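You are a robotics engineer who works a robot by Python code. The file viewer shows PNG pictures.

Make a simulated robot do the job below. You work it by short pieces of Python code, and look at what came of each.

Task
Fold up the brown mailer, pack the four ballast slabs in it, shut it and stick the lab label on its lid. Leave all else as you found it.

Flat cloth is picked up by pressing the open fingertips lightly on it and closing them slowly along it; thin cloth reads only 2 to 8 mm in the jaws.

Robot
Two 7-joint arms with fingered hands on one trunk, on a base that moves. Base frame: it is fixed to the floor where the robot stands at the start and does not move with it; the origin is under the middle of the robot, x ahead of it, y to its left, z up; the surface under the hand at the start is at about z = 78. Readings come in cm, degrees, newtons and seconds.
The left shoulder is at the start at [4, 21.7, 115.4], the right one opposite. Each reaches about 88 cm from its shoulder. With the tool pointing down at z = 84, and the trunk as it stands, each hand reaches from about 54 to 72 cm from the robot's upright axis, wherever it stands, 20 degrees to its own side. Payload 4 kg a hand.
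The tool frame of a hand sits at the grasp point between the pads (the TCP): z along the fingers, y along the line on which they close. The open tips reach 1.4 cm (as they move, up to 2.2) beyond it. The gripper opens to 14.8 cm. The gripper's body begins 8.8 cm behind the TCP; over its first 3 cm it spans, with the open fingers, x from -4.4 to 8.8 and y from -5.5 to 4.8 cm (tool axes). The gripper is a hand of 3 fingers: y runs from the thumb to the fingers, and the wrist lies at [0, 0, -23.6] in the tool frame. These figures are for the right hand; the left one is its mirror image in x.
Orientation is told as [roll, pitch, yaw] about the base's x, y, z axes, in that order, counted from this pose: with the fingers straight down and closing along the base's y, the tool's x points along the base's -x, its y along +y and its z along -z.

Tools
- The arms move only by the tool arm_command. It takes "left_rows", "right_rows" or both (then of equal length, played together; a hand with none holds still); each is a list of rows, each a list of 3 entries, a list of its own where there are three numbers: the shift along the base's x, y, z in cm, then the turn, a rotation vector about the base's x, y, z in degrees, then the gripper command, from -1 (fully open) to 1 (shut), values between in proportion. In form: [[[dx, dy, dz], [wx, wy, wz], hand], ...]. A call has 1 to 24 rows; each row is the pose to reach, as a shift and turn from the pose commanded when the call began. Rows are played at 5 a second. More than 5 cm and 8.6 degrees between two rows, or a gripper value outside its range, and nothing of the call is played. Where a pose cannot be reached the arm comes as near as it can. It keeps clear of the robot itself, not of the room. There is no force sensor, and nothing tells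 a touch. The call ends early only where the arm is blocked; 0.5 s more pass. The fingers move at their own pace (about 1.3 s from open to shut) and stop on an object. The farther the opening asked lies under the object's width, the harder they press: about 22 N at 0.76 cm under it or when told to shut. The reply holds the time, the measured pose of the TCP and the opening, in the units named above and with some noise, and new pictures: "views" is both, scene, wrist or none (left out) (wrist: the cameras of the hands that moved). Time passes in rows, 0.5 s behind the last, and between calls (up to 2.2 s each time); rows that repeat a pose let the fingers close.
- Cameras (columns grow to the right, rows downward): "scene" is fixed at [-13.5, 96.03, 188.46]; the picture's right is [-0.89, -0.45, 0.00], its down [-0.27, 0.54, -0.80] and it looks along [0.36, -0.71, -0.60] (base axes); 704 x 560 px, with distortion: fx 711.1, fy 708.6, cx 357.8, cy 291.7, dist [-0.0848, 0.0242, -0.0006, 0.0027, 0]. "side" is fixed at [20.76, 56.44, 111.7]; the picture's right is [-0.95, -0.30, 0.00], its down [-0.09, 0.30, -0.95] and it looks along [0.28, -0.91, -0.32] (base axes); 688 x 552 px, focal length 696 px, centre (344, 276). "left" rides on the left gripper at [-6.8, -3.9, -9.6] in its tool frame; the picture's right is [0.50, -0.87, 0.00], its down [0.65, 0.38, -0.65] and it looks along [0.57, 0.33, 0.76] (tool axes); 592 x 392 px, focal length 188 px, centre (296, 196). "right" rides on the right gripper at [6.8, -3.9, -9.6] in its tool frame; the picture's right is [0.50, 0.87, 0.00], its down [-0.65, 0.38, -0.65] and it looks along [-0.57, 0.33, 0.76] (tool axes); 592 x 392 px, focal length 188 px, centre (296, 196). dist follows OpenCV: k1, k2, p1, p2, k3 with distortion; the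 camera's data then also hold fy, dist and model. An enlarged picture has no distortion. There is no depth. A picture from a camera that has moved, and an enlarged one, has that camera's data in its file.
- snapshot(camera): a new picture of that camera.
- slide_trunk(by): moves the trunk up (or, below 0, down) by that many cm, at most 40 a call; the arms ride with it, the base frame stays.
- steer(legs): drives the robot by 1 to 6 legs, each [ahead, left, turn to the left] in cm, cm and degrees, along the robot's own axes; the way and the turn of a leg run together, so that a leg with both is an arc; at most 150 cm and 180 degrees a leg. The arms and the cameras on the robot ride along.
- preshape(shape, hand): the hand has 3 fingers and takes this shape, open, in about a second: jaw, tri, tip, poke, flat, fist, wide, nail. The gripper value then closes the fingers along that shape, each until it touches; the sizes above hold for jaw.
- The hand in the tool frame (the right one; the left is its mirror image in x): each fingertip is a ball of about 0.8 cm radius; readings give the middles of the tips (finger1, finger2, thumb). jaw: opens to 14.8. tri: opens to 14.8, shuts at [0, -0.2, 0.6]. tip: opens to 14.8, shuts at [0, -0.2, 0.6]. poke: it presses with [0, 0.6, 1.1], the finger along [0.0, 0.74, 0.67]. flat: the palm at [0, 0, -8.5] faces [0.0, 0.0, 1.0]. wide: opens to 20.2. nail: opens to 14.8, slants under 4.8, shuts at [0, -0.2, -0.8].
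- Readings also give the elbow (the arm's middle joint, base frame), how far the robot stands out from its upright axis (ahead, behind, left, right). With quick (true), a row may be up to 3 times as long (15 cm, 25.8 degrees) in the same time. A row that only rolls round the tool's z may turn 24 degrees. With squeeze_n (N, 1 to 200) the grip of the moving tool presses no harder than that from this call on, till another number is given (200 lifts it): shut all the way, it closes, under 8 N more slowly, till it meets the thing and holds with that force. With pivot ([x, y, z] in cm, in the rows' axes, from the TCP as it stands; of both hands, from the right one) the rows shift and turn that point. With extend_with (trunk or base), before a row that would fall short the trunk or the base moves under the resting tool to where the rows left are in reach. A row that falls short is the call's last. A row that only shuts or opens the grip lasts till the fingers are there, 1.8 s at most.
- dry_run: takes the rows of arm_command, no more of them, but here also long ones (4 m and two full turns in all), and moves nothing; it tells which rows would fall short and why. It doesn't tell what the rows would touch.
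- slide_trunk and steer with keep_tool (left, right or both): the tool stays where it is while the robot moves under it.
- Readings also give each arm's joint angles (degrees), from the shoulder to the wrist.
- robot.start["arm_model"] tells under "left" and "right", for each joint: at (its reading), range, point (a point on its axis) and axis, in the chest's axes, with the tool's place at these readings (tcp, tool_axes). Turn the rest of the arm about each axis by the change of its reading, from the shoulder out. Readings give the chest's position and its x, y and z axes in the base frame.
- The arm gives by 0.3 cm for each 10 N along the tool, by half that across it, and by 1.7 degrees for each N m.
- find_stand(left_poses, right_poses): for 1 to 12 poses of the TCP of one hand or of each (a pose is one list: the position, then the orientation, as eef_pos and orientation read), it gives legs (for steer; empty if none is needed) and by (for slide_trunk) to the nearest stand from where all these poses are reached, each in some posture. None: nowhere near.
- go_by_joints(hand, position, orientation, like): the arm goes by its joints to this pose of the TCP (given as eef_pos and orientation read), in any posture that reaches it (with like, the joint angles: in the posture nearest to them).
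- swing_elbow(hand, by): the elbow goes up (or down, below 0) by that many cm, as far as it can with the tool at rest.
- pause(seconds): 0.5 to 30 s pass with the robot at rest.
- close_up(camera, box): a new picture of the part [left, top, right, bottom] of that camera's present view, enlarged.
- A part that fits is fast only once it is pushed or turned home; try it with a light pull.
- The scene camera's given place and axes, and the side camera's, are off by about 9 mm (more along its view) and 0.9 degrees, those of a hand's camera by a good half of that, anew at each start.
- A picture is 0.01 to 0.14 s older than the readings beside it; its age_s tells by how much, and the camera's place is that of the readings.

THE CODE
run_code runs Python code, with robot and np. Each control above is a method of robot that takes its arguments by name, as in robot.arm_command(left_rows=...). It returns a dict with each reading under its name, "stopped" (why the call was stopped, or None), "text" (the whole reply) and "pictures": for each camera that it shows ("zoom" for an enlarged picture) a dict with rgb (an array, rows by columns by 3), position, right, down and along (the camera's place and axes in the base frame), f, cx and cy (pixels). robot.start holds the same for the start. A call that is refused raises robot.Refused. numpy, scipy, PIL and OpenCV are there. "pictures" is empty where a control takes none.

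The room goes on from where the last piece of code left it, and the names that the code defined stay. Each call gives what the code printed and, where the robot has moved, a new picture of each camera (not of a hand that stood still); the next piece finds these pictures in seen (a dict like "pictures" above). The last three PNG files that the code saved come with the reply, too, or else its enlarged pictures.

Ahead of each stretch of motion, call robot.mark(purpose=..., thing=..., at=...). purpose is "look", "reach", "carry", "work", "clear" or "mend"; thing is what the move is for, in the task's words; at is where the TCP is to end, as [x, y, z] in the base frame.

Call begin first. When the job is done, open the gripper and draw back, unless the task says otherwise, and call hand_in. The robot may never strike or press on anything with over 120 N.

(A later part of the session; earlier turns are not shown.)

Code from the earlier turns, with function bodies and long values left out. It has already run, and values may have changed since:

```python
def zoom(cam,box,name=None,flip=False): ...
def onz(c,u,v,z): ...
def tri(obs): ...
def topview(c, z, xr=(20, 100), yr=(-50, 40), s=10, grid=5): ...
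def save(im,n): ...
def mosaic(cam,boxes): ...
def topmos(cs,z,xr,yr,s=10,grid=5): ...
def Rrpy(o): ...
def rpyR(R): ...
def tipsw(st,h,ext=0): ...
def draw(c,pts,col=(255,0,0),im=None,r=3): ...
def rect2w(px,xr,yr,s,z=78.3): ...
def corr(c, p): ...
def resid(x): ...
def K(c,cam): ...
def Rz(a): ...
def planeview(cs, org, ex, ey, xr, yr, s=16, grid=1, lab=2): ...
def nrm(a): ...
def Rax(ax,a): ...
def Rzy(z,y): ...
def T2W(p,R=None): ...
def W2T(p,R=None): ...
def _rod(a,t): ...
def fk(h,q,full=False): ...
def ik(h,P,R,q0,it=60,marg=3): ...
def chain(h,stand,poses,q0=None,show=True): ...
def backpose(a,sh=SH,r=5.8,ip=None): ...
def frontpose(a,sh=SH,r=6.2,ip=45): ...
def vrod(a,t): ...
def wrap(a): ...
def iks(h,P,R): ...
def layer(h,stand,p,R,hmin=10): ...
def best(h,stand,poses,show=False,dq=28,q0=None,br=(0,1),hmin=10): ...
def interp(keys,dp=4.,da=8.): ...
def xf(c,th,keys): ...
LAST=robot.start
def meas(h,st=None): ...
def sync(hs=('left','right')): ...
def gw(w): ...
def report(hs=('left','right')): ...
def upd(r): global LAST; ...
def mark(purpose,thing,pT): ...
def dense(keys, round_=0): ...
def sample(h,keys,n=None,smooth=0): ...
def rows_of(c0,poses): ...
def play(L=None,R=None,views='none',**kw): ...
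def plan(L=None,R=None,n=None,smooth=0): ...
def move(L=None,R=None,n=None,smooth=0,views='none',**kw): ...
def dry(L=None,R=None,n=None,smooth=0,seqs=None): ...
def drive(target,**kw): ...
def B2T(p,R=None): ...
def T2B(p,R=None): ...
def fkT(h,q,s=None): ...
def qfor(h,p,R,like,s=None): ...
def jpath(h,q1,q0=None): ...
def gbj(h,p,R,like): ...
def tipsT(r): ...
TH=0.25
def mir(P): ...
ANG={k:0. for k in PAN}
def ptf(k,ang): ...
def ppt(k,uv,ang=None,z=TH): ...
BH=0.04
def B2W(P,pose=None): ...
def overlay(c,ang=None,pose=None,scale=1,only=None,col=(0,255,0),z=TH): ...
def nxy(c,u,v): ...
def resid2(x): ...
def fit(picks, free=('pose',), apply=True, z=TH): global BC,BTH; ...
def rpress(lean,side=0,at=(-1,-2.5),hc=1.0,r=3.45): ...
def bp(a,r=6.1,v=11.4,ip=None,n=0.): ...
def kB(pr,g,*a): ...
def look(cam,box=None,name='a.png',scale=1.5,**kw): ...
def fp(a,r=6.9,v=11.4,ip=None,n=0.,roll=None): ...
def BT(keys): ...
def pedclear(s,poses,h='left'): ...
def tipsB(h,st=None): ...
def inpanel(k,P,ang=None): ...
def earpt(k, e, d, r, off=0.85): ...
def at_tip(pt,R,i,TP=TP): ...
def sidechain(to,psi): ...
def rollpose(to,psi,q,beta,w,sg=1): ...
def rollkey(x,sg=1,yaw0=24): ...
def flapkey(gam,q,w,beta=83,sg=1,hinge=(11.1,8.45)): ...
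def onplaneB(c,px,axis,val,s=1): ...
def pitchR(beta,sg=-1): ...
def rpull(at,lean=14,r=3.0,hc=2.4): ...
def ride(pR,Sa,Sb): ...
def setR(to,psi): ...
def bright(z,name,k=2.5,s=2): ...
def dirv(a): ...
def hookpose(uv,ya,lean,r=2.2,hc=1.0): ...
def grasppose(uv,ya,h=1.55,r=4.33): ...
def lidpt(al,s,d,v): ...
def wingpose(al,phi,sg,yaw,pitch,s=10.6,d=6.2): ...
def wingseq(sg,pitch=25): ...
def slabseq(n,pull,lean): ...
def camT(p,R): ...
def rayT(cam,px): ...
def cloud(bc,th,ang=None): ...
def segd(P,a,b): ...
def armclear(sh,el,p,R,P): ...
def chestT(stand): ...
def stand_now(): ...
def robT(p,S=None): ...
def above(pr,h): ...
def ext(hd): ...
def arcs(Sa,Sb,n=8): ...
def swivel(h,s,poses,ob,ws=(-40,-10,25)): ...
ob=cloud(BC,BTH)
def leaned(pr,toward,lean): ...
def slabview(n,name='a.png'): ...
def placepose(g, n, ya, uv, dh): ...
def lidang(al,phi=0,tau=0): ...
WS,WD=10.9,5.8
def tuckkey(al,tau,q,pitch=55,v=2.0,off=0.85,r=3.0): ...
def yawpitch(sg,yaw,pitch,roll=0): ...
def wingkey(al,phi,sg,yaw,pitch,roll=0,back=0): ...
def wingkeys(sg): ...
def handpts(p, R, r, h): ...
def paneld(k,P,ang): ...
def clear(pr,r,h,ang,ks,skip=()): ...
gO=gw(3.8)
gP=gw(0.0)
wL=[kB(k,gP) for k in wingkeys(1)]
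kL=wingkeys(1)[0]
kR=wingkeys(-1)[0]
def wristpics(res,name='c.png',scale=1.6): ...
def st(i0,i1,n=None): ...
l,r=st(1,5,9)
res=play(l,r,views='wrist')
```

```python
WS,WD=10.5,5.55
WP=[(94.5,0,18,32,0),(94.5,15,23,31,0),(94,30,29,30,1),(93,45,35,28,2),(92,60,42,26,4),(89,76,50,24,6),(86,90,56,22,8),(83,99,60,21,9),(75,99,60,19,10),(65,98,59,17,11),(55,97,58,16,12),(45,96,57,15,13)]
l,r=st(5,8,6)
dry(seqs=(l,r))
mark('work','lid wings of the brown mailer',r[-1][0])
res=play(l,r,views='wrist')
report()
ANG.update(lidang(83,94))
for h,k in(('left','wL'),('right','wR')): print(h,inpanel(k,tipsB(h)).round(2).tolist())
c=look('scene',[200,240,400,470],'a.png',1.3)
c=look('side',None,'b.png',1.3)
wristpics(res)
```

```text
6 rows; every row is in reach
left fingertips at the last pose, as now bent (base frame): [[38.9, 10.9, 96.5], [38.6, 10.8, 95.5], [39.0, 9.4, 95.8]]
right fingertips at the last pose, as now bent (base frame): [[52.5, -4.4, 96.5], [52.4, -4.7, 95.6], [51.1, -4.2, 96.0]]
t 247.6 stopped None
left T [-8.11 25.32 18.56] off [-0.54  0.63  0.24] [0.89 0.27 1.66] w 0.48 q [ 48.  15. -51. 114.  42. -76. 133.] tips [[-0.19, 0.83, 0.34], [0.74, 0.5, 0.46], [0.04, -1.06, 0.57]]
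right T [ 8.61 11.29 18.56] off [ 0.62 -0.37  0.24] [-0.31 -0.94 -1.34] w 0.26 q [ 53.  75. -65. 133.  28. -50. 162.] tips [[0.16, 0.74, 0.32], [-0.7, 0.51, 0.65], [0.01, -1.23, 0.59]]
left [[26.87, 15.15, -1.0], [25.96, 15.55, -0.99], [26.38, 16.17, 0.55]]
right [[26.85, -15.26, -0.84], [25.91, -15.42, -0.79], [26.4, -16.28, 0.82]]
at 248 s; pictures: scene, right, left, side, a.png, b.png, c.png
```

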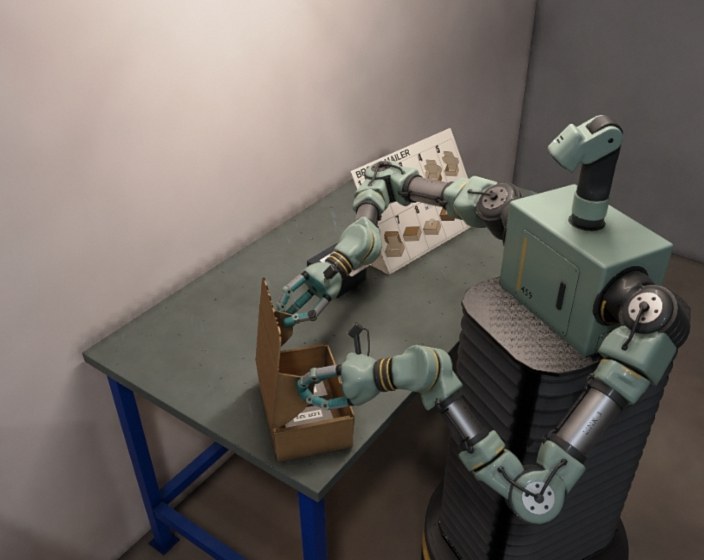

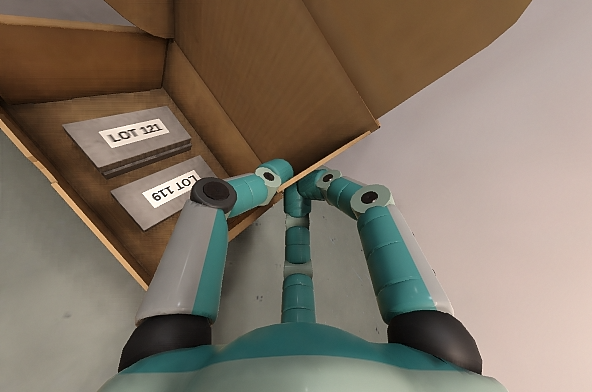

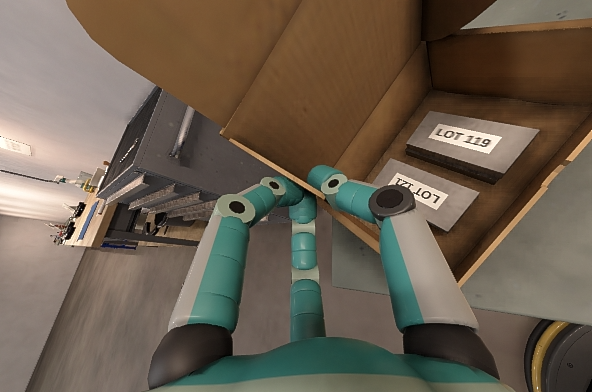

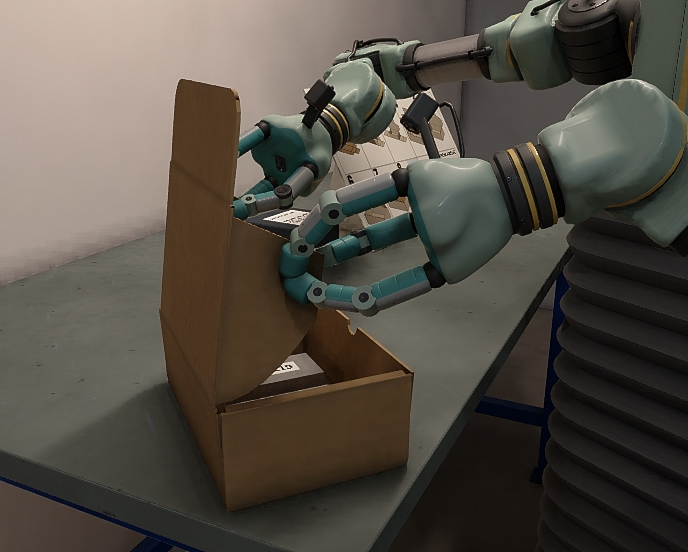

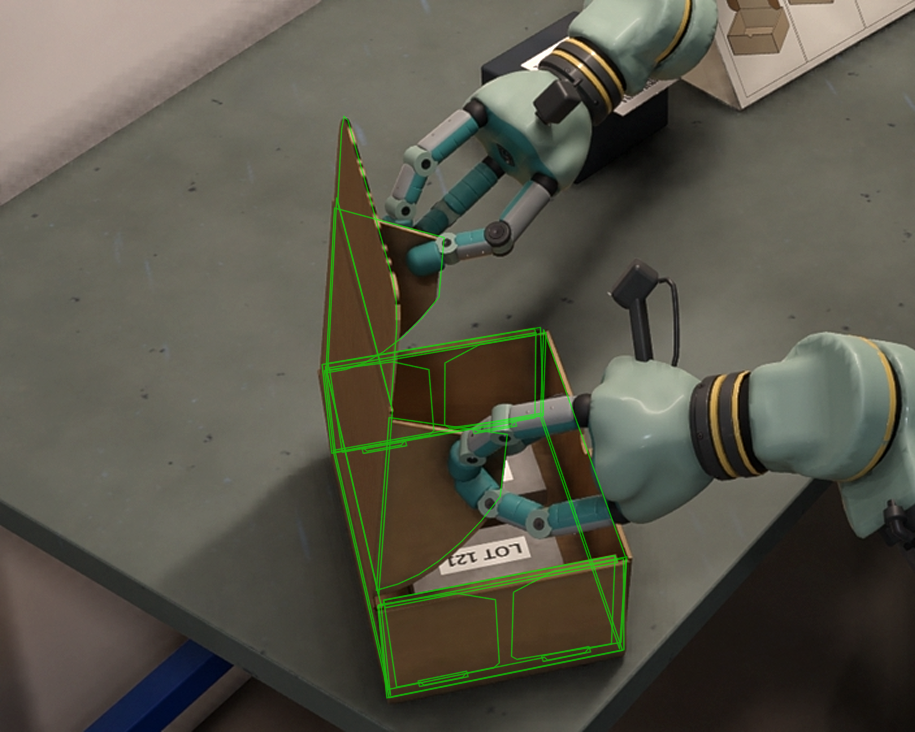

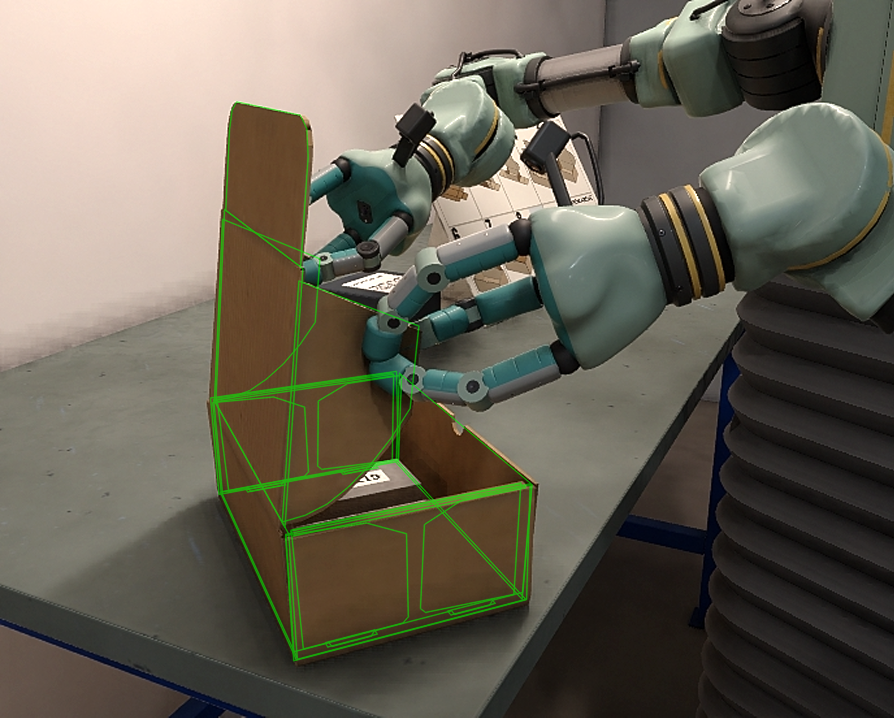

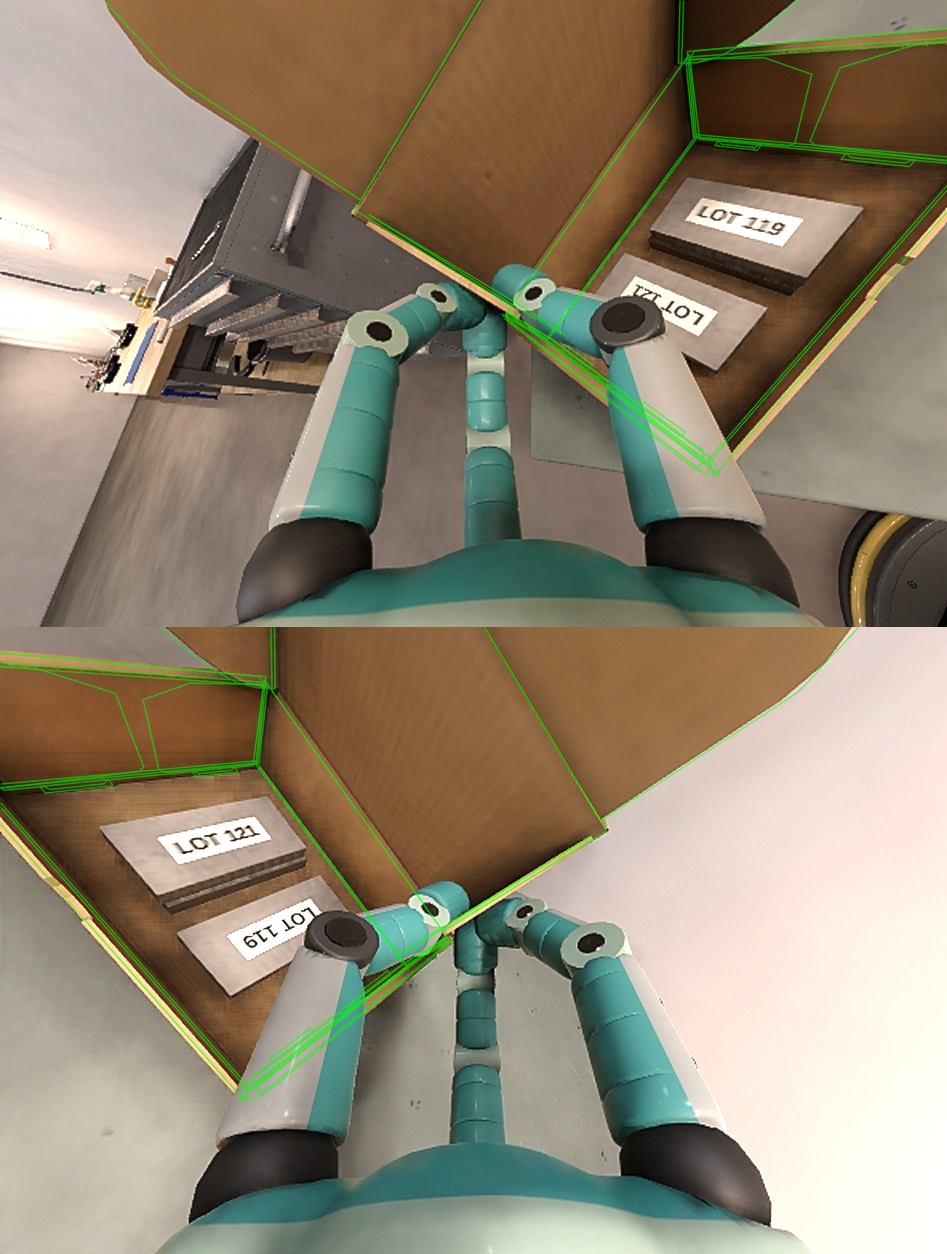

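```python
z1=zoom('scene',[255,385,345,455]); z2=zoom('scene',[255,300,345,370])
a=np.array(bright(z1,'t.png',1.6,1)) if False else None
def br(z,k=1.7): 
    x=z['rgb'] if isinstance(z,dict) else z
    return np.clip(255*(x/255.)**(1/k),0,255).astype(np.uint8)
save(np.hstack([br(z1),br(z2)]),'a.png')
z3=zoom('left',[400,0,520,80]); z4=zoom('right',[110,0,230,80])
save(np.vstack([br(z3),br(z4)]),'b.png')
z5=zoom('side',[195,340,335,440]); save(br(z5),'c.png')
```

```text
at 248 s; pictures: a.png, b.png, c.png
```

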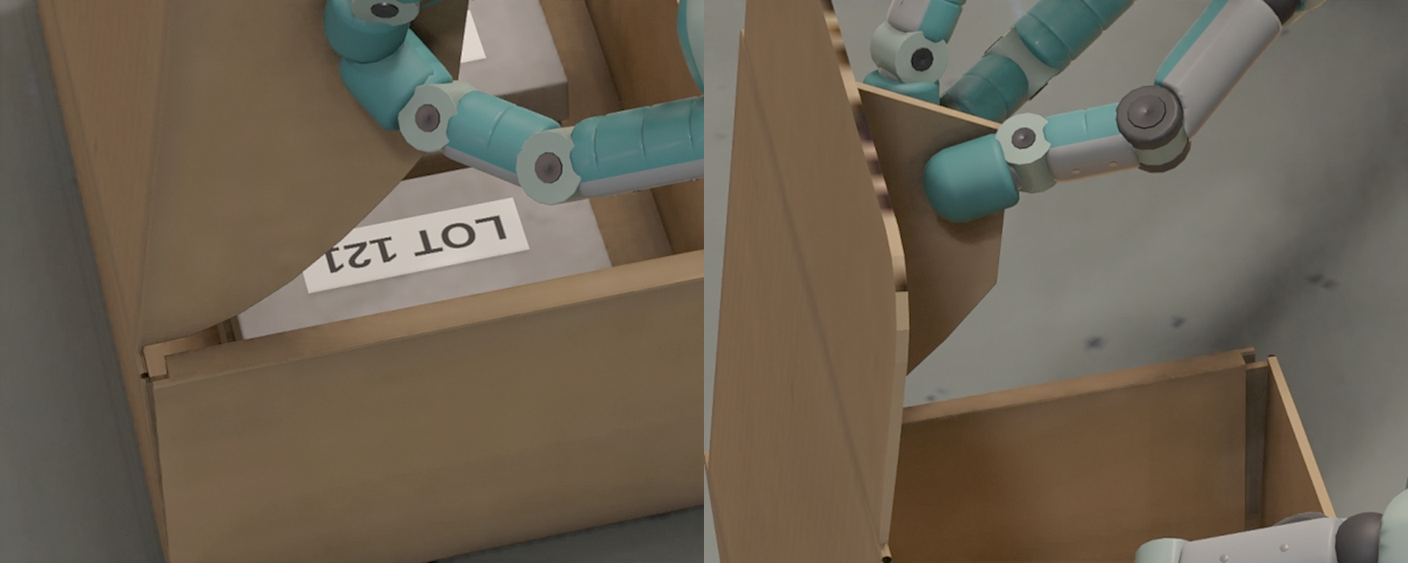

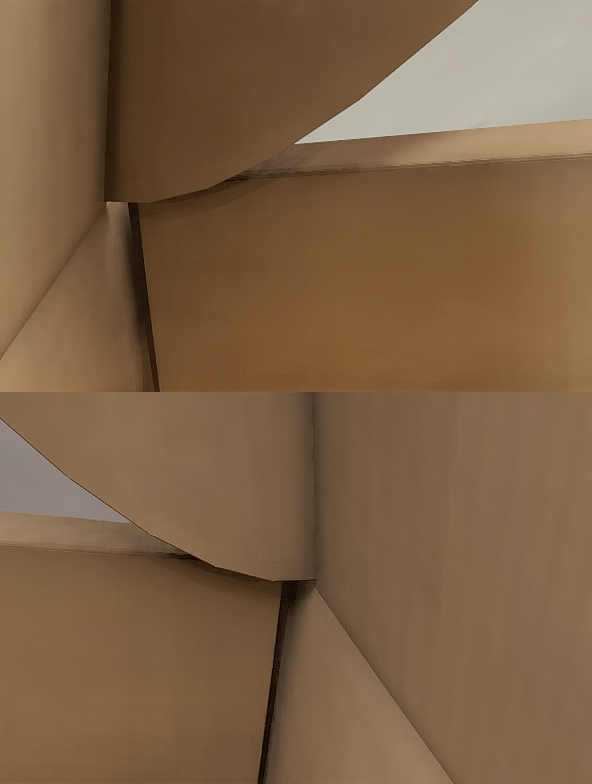

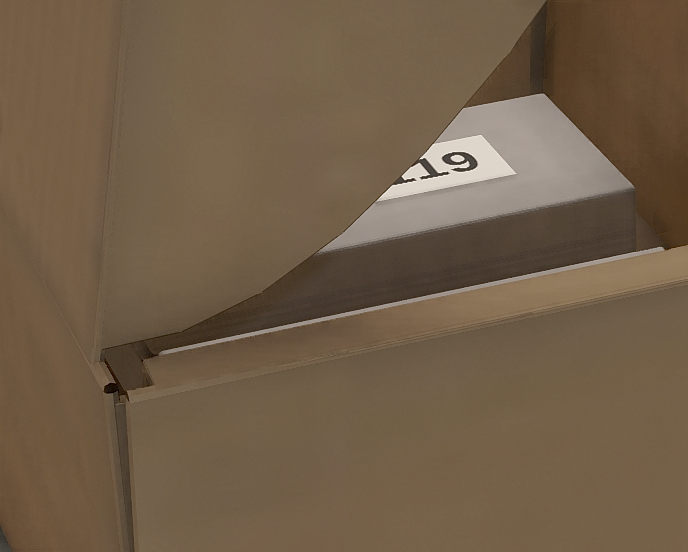

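```python
WP=WP[:8]+[(79,102,62,20,10),(72,102,62,18,10),(64,101,61,17,11),(55,98,59,16,12),(45,96,57,15,13)]
l,r=st(8,11,6)
dry(seqs=(l,r))
dry(seqs=st(8,13,12))
print(LAST['right_elbow'], W2T(LAST['right_elbow']), W2T(LAST['left_elbow']))
```

```text
6 rows; every row is in reach
left fingertips at the last pose, as now bent (base frame): [[36.7, 9.1, 93.7], [36.6, 9.0, 92.8], [37.2, 7.3, 93.1]]
right fingertips at the last pose, as now bent (base frame): [[50.5, -6.4, 93.8], [50.4, -6.4, 92.8], [48.7, -5.7, 93.2]]
12 rows; every row is in reach
left fingertips at the last pose, as now bent (base frame): [[35.1, 8.2, 90.2], [35.0, 8.2, 89.3], [35.5, 6.5, 89.5]]
right fingertips at the last pose, as now bent (base frame): [[49.5, -7.9, 90.3], [49.4, -7.9, 89.3], [47.6, -7.4, 89.6]]
[50.85, -53.44, 107.01] [ 14.45 -36.41  29.08] [-52.75  19.45  12.91]
at 248 s; pictures: scene, side
```

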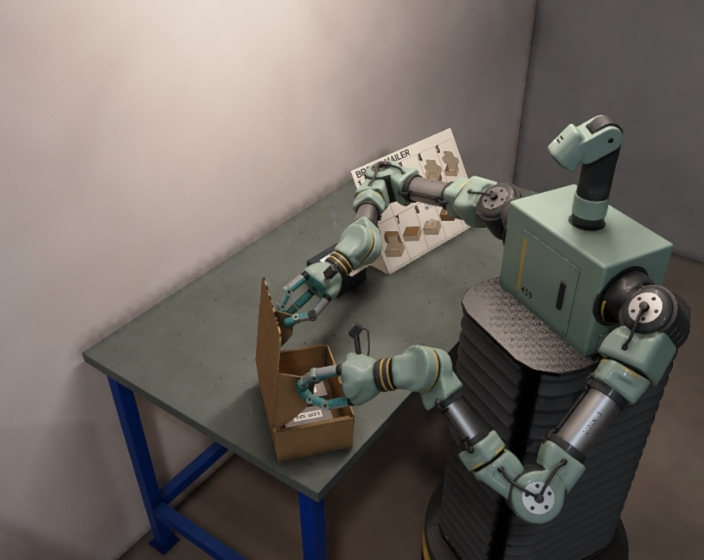

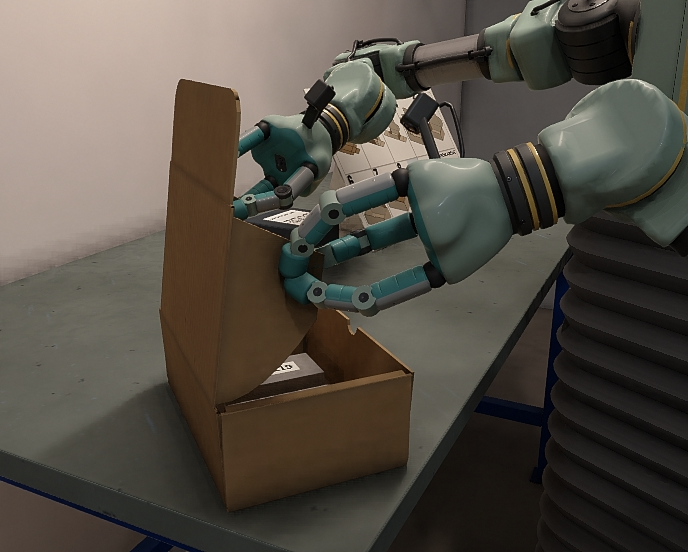

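```python
l,r=st(8,11,6)
mark('work','lid of the brown mailer',r[-1][0])
res=play(l,r,views='wrist')
report()
print(W2T(LAST['right_elbow']))
ANG.update(lidang(64,94))
for h,k in(('left','wL'),('right','wR')): print(h,inpanel(k,tipsB(h)).round(2).tolist())
c=look('scene',[200,240,400,470],'a.png',1.3)
c=look('side',None,'b.png',1.3)
wristpics(res)
```

```text
t 249.2 stopped None
left T [-9.75 22.92 16.11] off [-0.54  0.49  0.5 ] [ 1.19 -0.65  1.88] w 0.51 q [ 40.  16. -53. 119.  29. -70. 132.] tips [[-0.2, 0.94, 0.27], [0.74, 0.68, 0.61], [0.04, -1.06, 0.57]]
right T [ 6.49  9.48 16.13] off [ 0.44 -0.16  0.52] [ 0.48 -0.97 -1.59] w 0.37 q [ 34.  74. -55. 137.  10. -52. 170.] tips [[0.22, 0.9, 0.39], [-0.64, 0.63, 0.62], [-0.05, -1.04, 0.58]]
[ 13.24 -37.88  25.93]
left [[26.94, 15.0, -0.83], [26.01, 15.43, -0.78], [26.64, 16.12, 0.84]]
right [[26.84, -14.84, -0.44], [26.04, -15.31, -0.41], [26.59, -16.01, 1.12]]
at 249 s; pictures: scene, right, left, side, a.png, b.png, c.png
```

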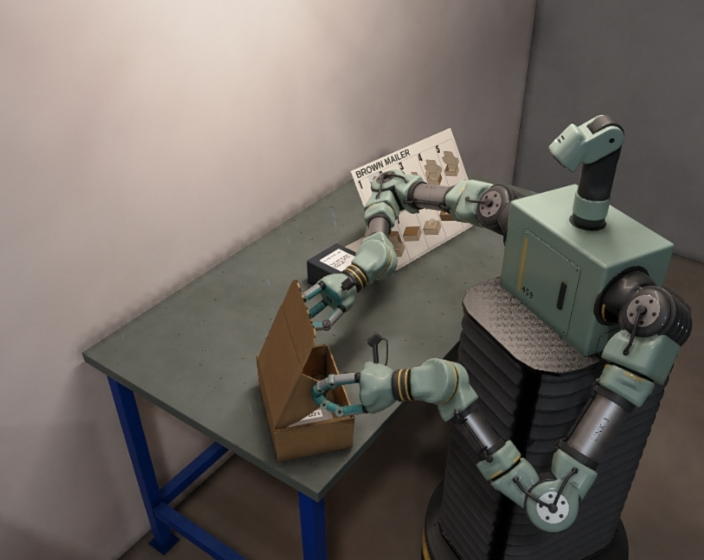

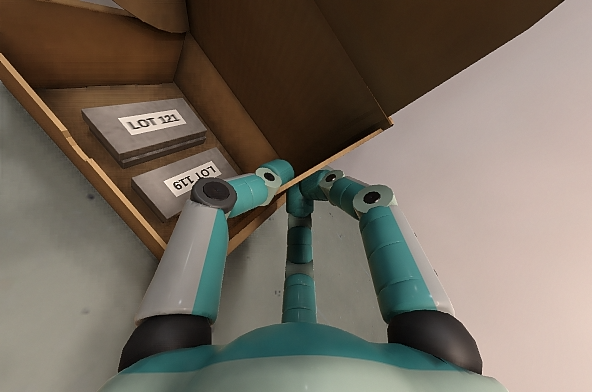

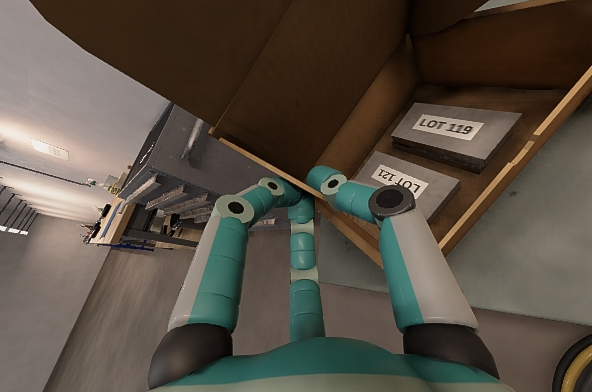

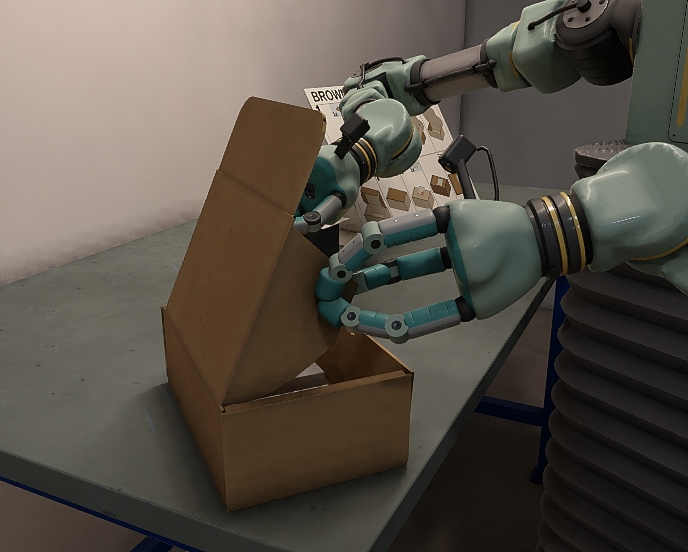

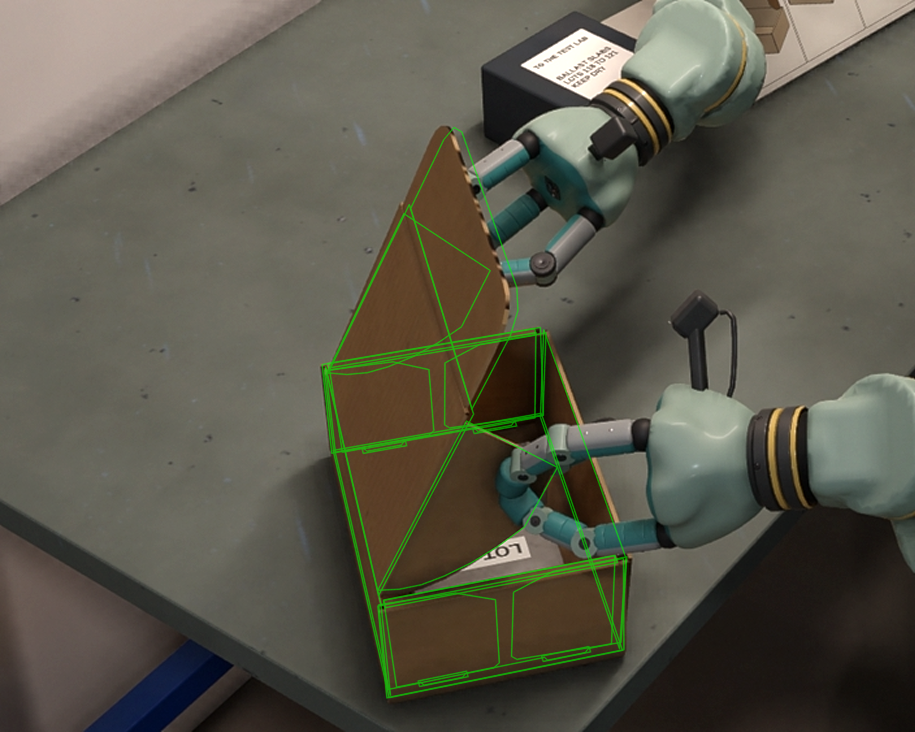

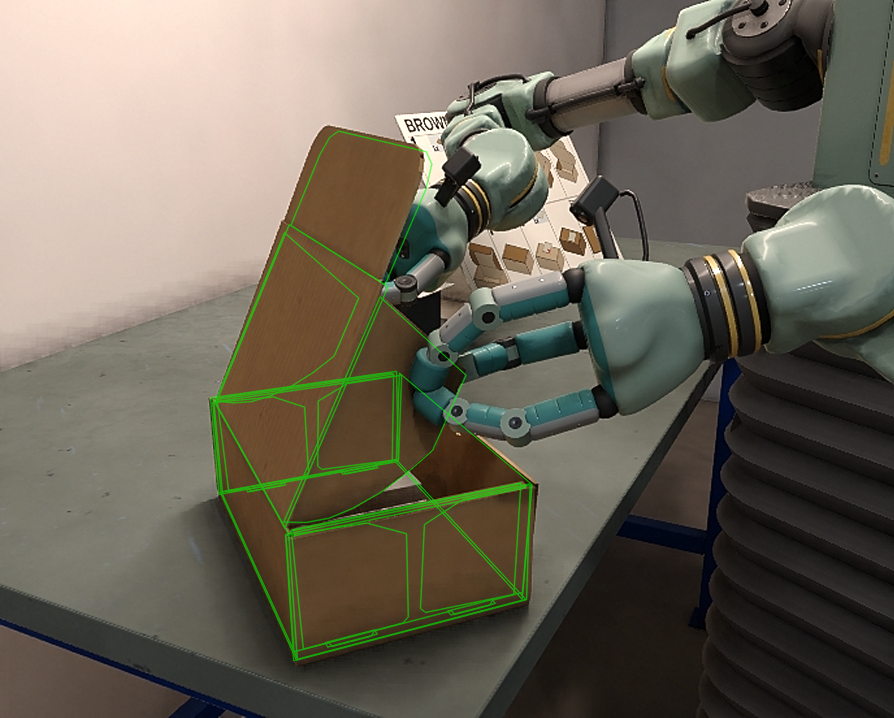

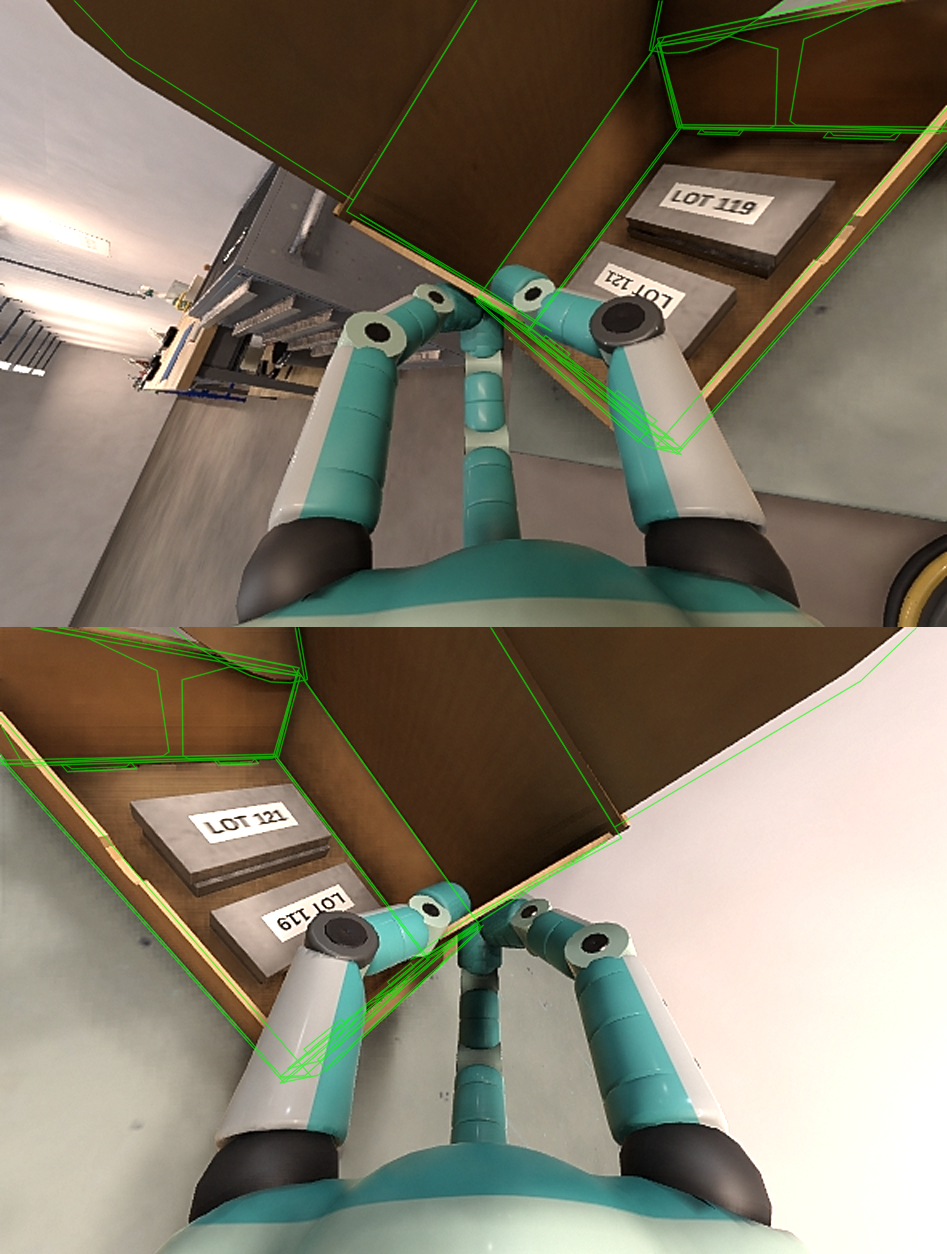

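```python
z3=zoom('left',[390,0,530,80]); z4=zoom('right',[100,0,240,80])
save(np.vstack([br(z3,2),br(z4,2)]),'b.png')
z5=zoom('side',[195,340,335,440]); save(br(z5),'c.png')
z1=zoom('scene',[255,385,345,455]); save(br(z1),'a.png')
```

```text
at 249 s; pictures: b.png, c.png, a.png
```

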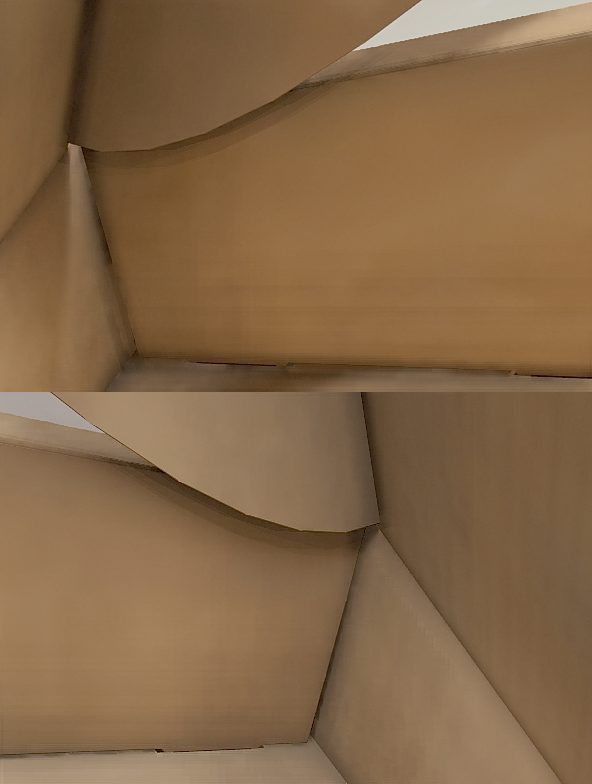

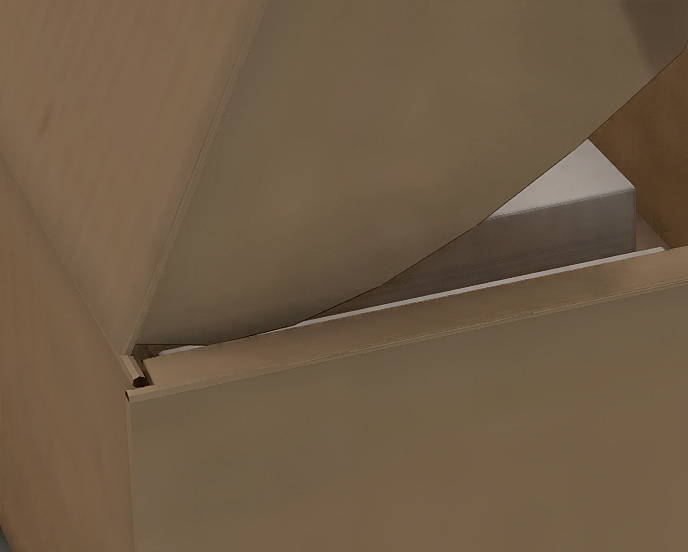

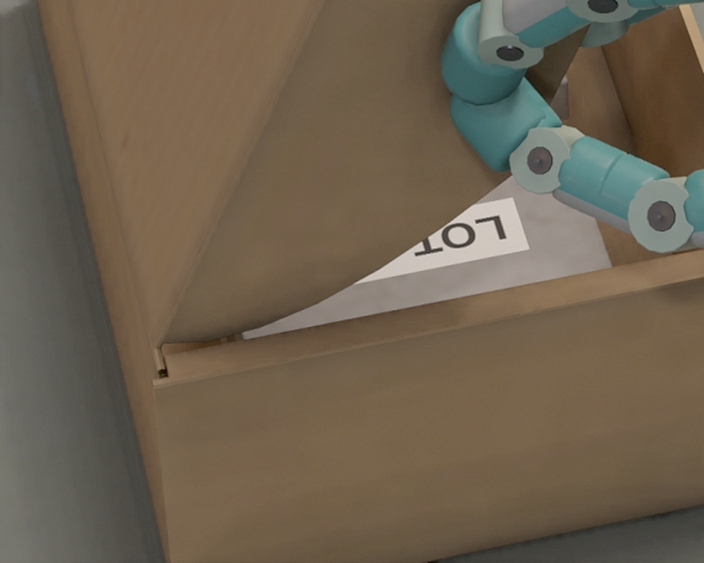

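```python
s=stand_now(); print(s)
WP[11:]=[(55,99,59,16,12),(45,98,57,15,13)]
poses=[B2T(*k) for k in wingkeys(-1)[10:]]
for w in (-20,-10,0,10,20):
    print(w); swivel('right',s,poses,ob,ws=(w-5,w,w+5))
```

```text
[np.float64(-41.94844976220696), np.float64(-22.113833970206887), np.float64(61.91270670495315), 112.98]
-20
[ 6. 10. 16.] D31.1 [  9  62 -20 135  29 -51 141]  |-25: m  9 lid 8.6 card 5.1 |-20: m  9 lid 8.6 card 4.8 |-15: m  9 lid 8.6 card 4.8
[ 6.  9. 14.] D31.6 [  0  57 -12 134  32 -46 129]  |-25: m 10 lid 9.4 card 5.4 |-20: m 10 lid 9.4 card 5.2 |-15: m 10 lid 9.4 card 4.9
[ 5.  8. 12.] D32.6 [ -5  55  -9 132  31 -38 120]  |-25: m  6 lid 9.9 card 6.1 |-20: m 11 lid 9.9 card 5.7 |-15: m 12 lid 9.9 card 5.2
-10
[ 6. 10. 16.] D31.1 [ 15  67 -30 135  21 -49 152]  |-15: m  9 lid 8.6 card 4.8 |-10: m  9 lid 8.6 card 4.8 |-5: m  9 lid 8.6 card 4.9
[ 6.  9. 14.] D31.6 [  6  66 -25 134  17 -42 147]  |-15: m 10 lid 9.4 card 4.9 |-10: m 10 lid 9.4 card 4.9 |-5: m 10 lid 9.4 card 5.0
[ 5.  8. 12.] D32.6 [  0  64 -21 132  14 -35 141]  |-15: m 12 lid 9.9 card 5.2 |-10: m 12 lid 9.9 card 5.0 |-5: m 12 lid 9.9 card 5.0
0
[ 6. 10. 16.] D31.1 [ 35  74 -57 135   9 -48 169]  |-5: m  9 lid 8.6 card 4.9 |0: m  3 lid 8.6 card 5.5 |5: m -3 lid 8.6 card 5.9
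[ 6.  9. 14.] D31.6 [ 23  74 -47 134   3 -43 167]  |-5: m 10 lid 9.4 card 5.0 |0: m  5 lid 9.4 card 5.4 |5: m -1 lid 9.4 card 5.7
[ 5.  8. 12.] D32.6 [ 13  72 -40 132  -4 -36 165]  |-5: m 12 lid 9.9 card 5.0 |0: m  7 lid 9.9 card 5.2 |5: m -0 lid 9.9 card 5.5
10
[ 6. 10. 16.] D31.1 [  59   76  -85  135    2  -49 -178]  |5: m -3 lid 8.6 card 5.9 |10: m -6 lid 8.6 card 6.5 |15: m -0 lid 8.6 card 7.0
[ 6.  9. 14.] D31.6 [ 45  77 -73 134  -5 -45 180]  |5: m -1 lid 9.4 card 5.7 |10: m -8 lid 9.4 card 6.0 |15: m -2 lid 9.4 card 6.5
[ 5.  8. 12.] D32.6 [ 31  76 -63 132 -13 -39 179]  |5: m -0 lid 9.9 card 5.5 |10: m -7 lid 9.9 card 5.7 |15: m -2 lid 9.9 card 6.0
20
[ 6. 10. 16.] D31.1 [  85   75 -115  135   -5  -52 -167]  |15: m -0 lid 8.6 card 7.0 |20: m  5 lid 8.6 card 7.8 |25: m  9 lid 8.6 card 9.8
[ 6.  9. 14.] D31.6 [  73   77 -106  134  -12  -48 -168]  |15: m -2 lid 9.4 card 6.5 |20: m  4 lid 9.4 card 7.0 |25: m 10 lid 9.4 card 8.5
[ 5.  8. 12.] D32.6 [  58   78  -94  132  -21  -44 -167]  |15: m -2 lid 9.9 card 6.0 |20: m  5 lid 9.9 card 6.4 |25: m 12 lid 9.9 card 7.6
at 249 s; pictures: none, as the robot has not moved
```

```python
l,r=st(11,13,6)
mark('work','lid of the brown mailer',r[-1][0])
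res=play(l,r,views='wrist')
report()
print(W2T(LAST['right_elbow']))
ANG.update(lidang(46,92))
for h,k in(('left','wL'),('right','wR')): print(h,inpanel(k,tipsB(h)).round(2).tolist())
c=look('scene',[200,240,400,470],'a.png',1.3)
c=look('side',None,'b.png',1.3)
wristpics(res)
```

```text
t 250.7 stopped None
left T [-10.94  21.65  12.45] off [-0.36  0.41  0.35] [ 0.94 -0.61  1.89] w 0.54 q [ 36.  21. -55. 118.  25. -57. 125.] tips [[-0.14, 1.04, 0.32], [0.74, 0.68, 0.61], [0.04, -1.06, 0.57]]
right T [ 5.5   7.92 12.55] off [ 0.37 -0.17  0.45] [ 0.43 -0.86 -1.49] w 0.38 q [ 13.  73. -41. 134.  -5. -40. 167.] tips [[0.19, 0.98, 0.47], [-0.59, 0.75, 0.55], [-0.05, -1.04, 0.58]]
[ 11.49 -40.78  23.34]
left [[26.25, 15.11, -0.79], [25.56, 15.82, -0.67], [26.4, 16.36, 0.92]]
right [[26.23, -14.97, -0.5], [25.73, -15.61, -0.55], [26.44, -16.28, 1.05]]
at 251 s; pictures: scene, right, left, side, a.png, b.png, c.png
```

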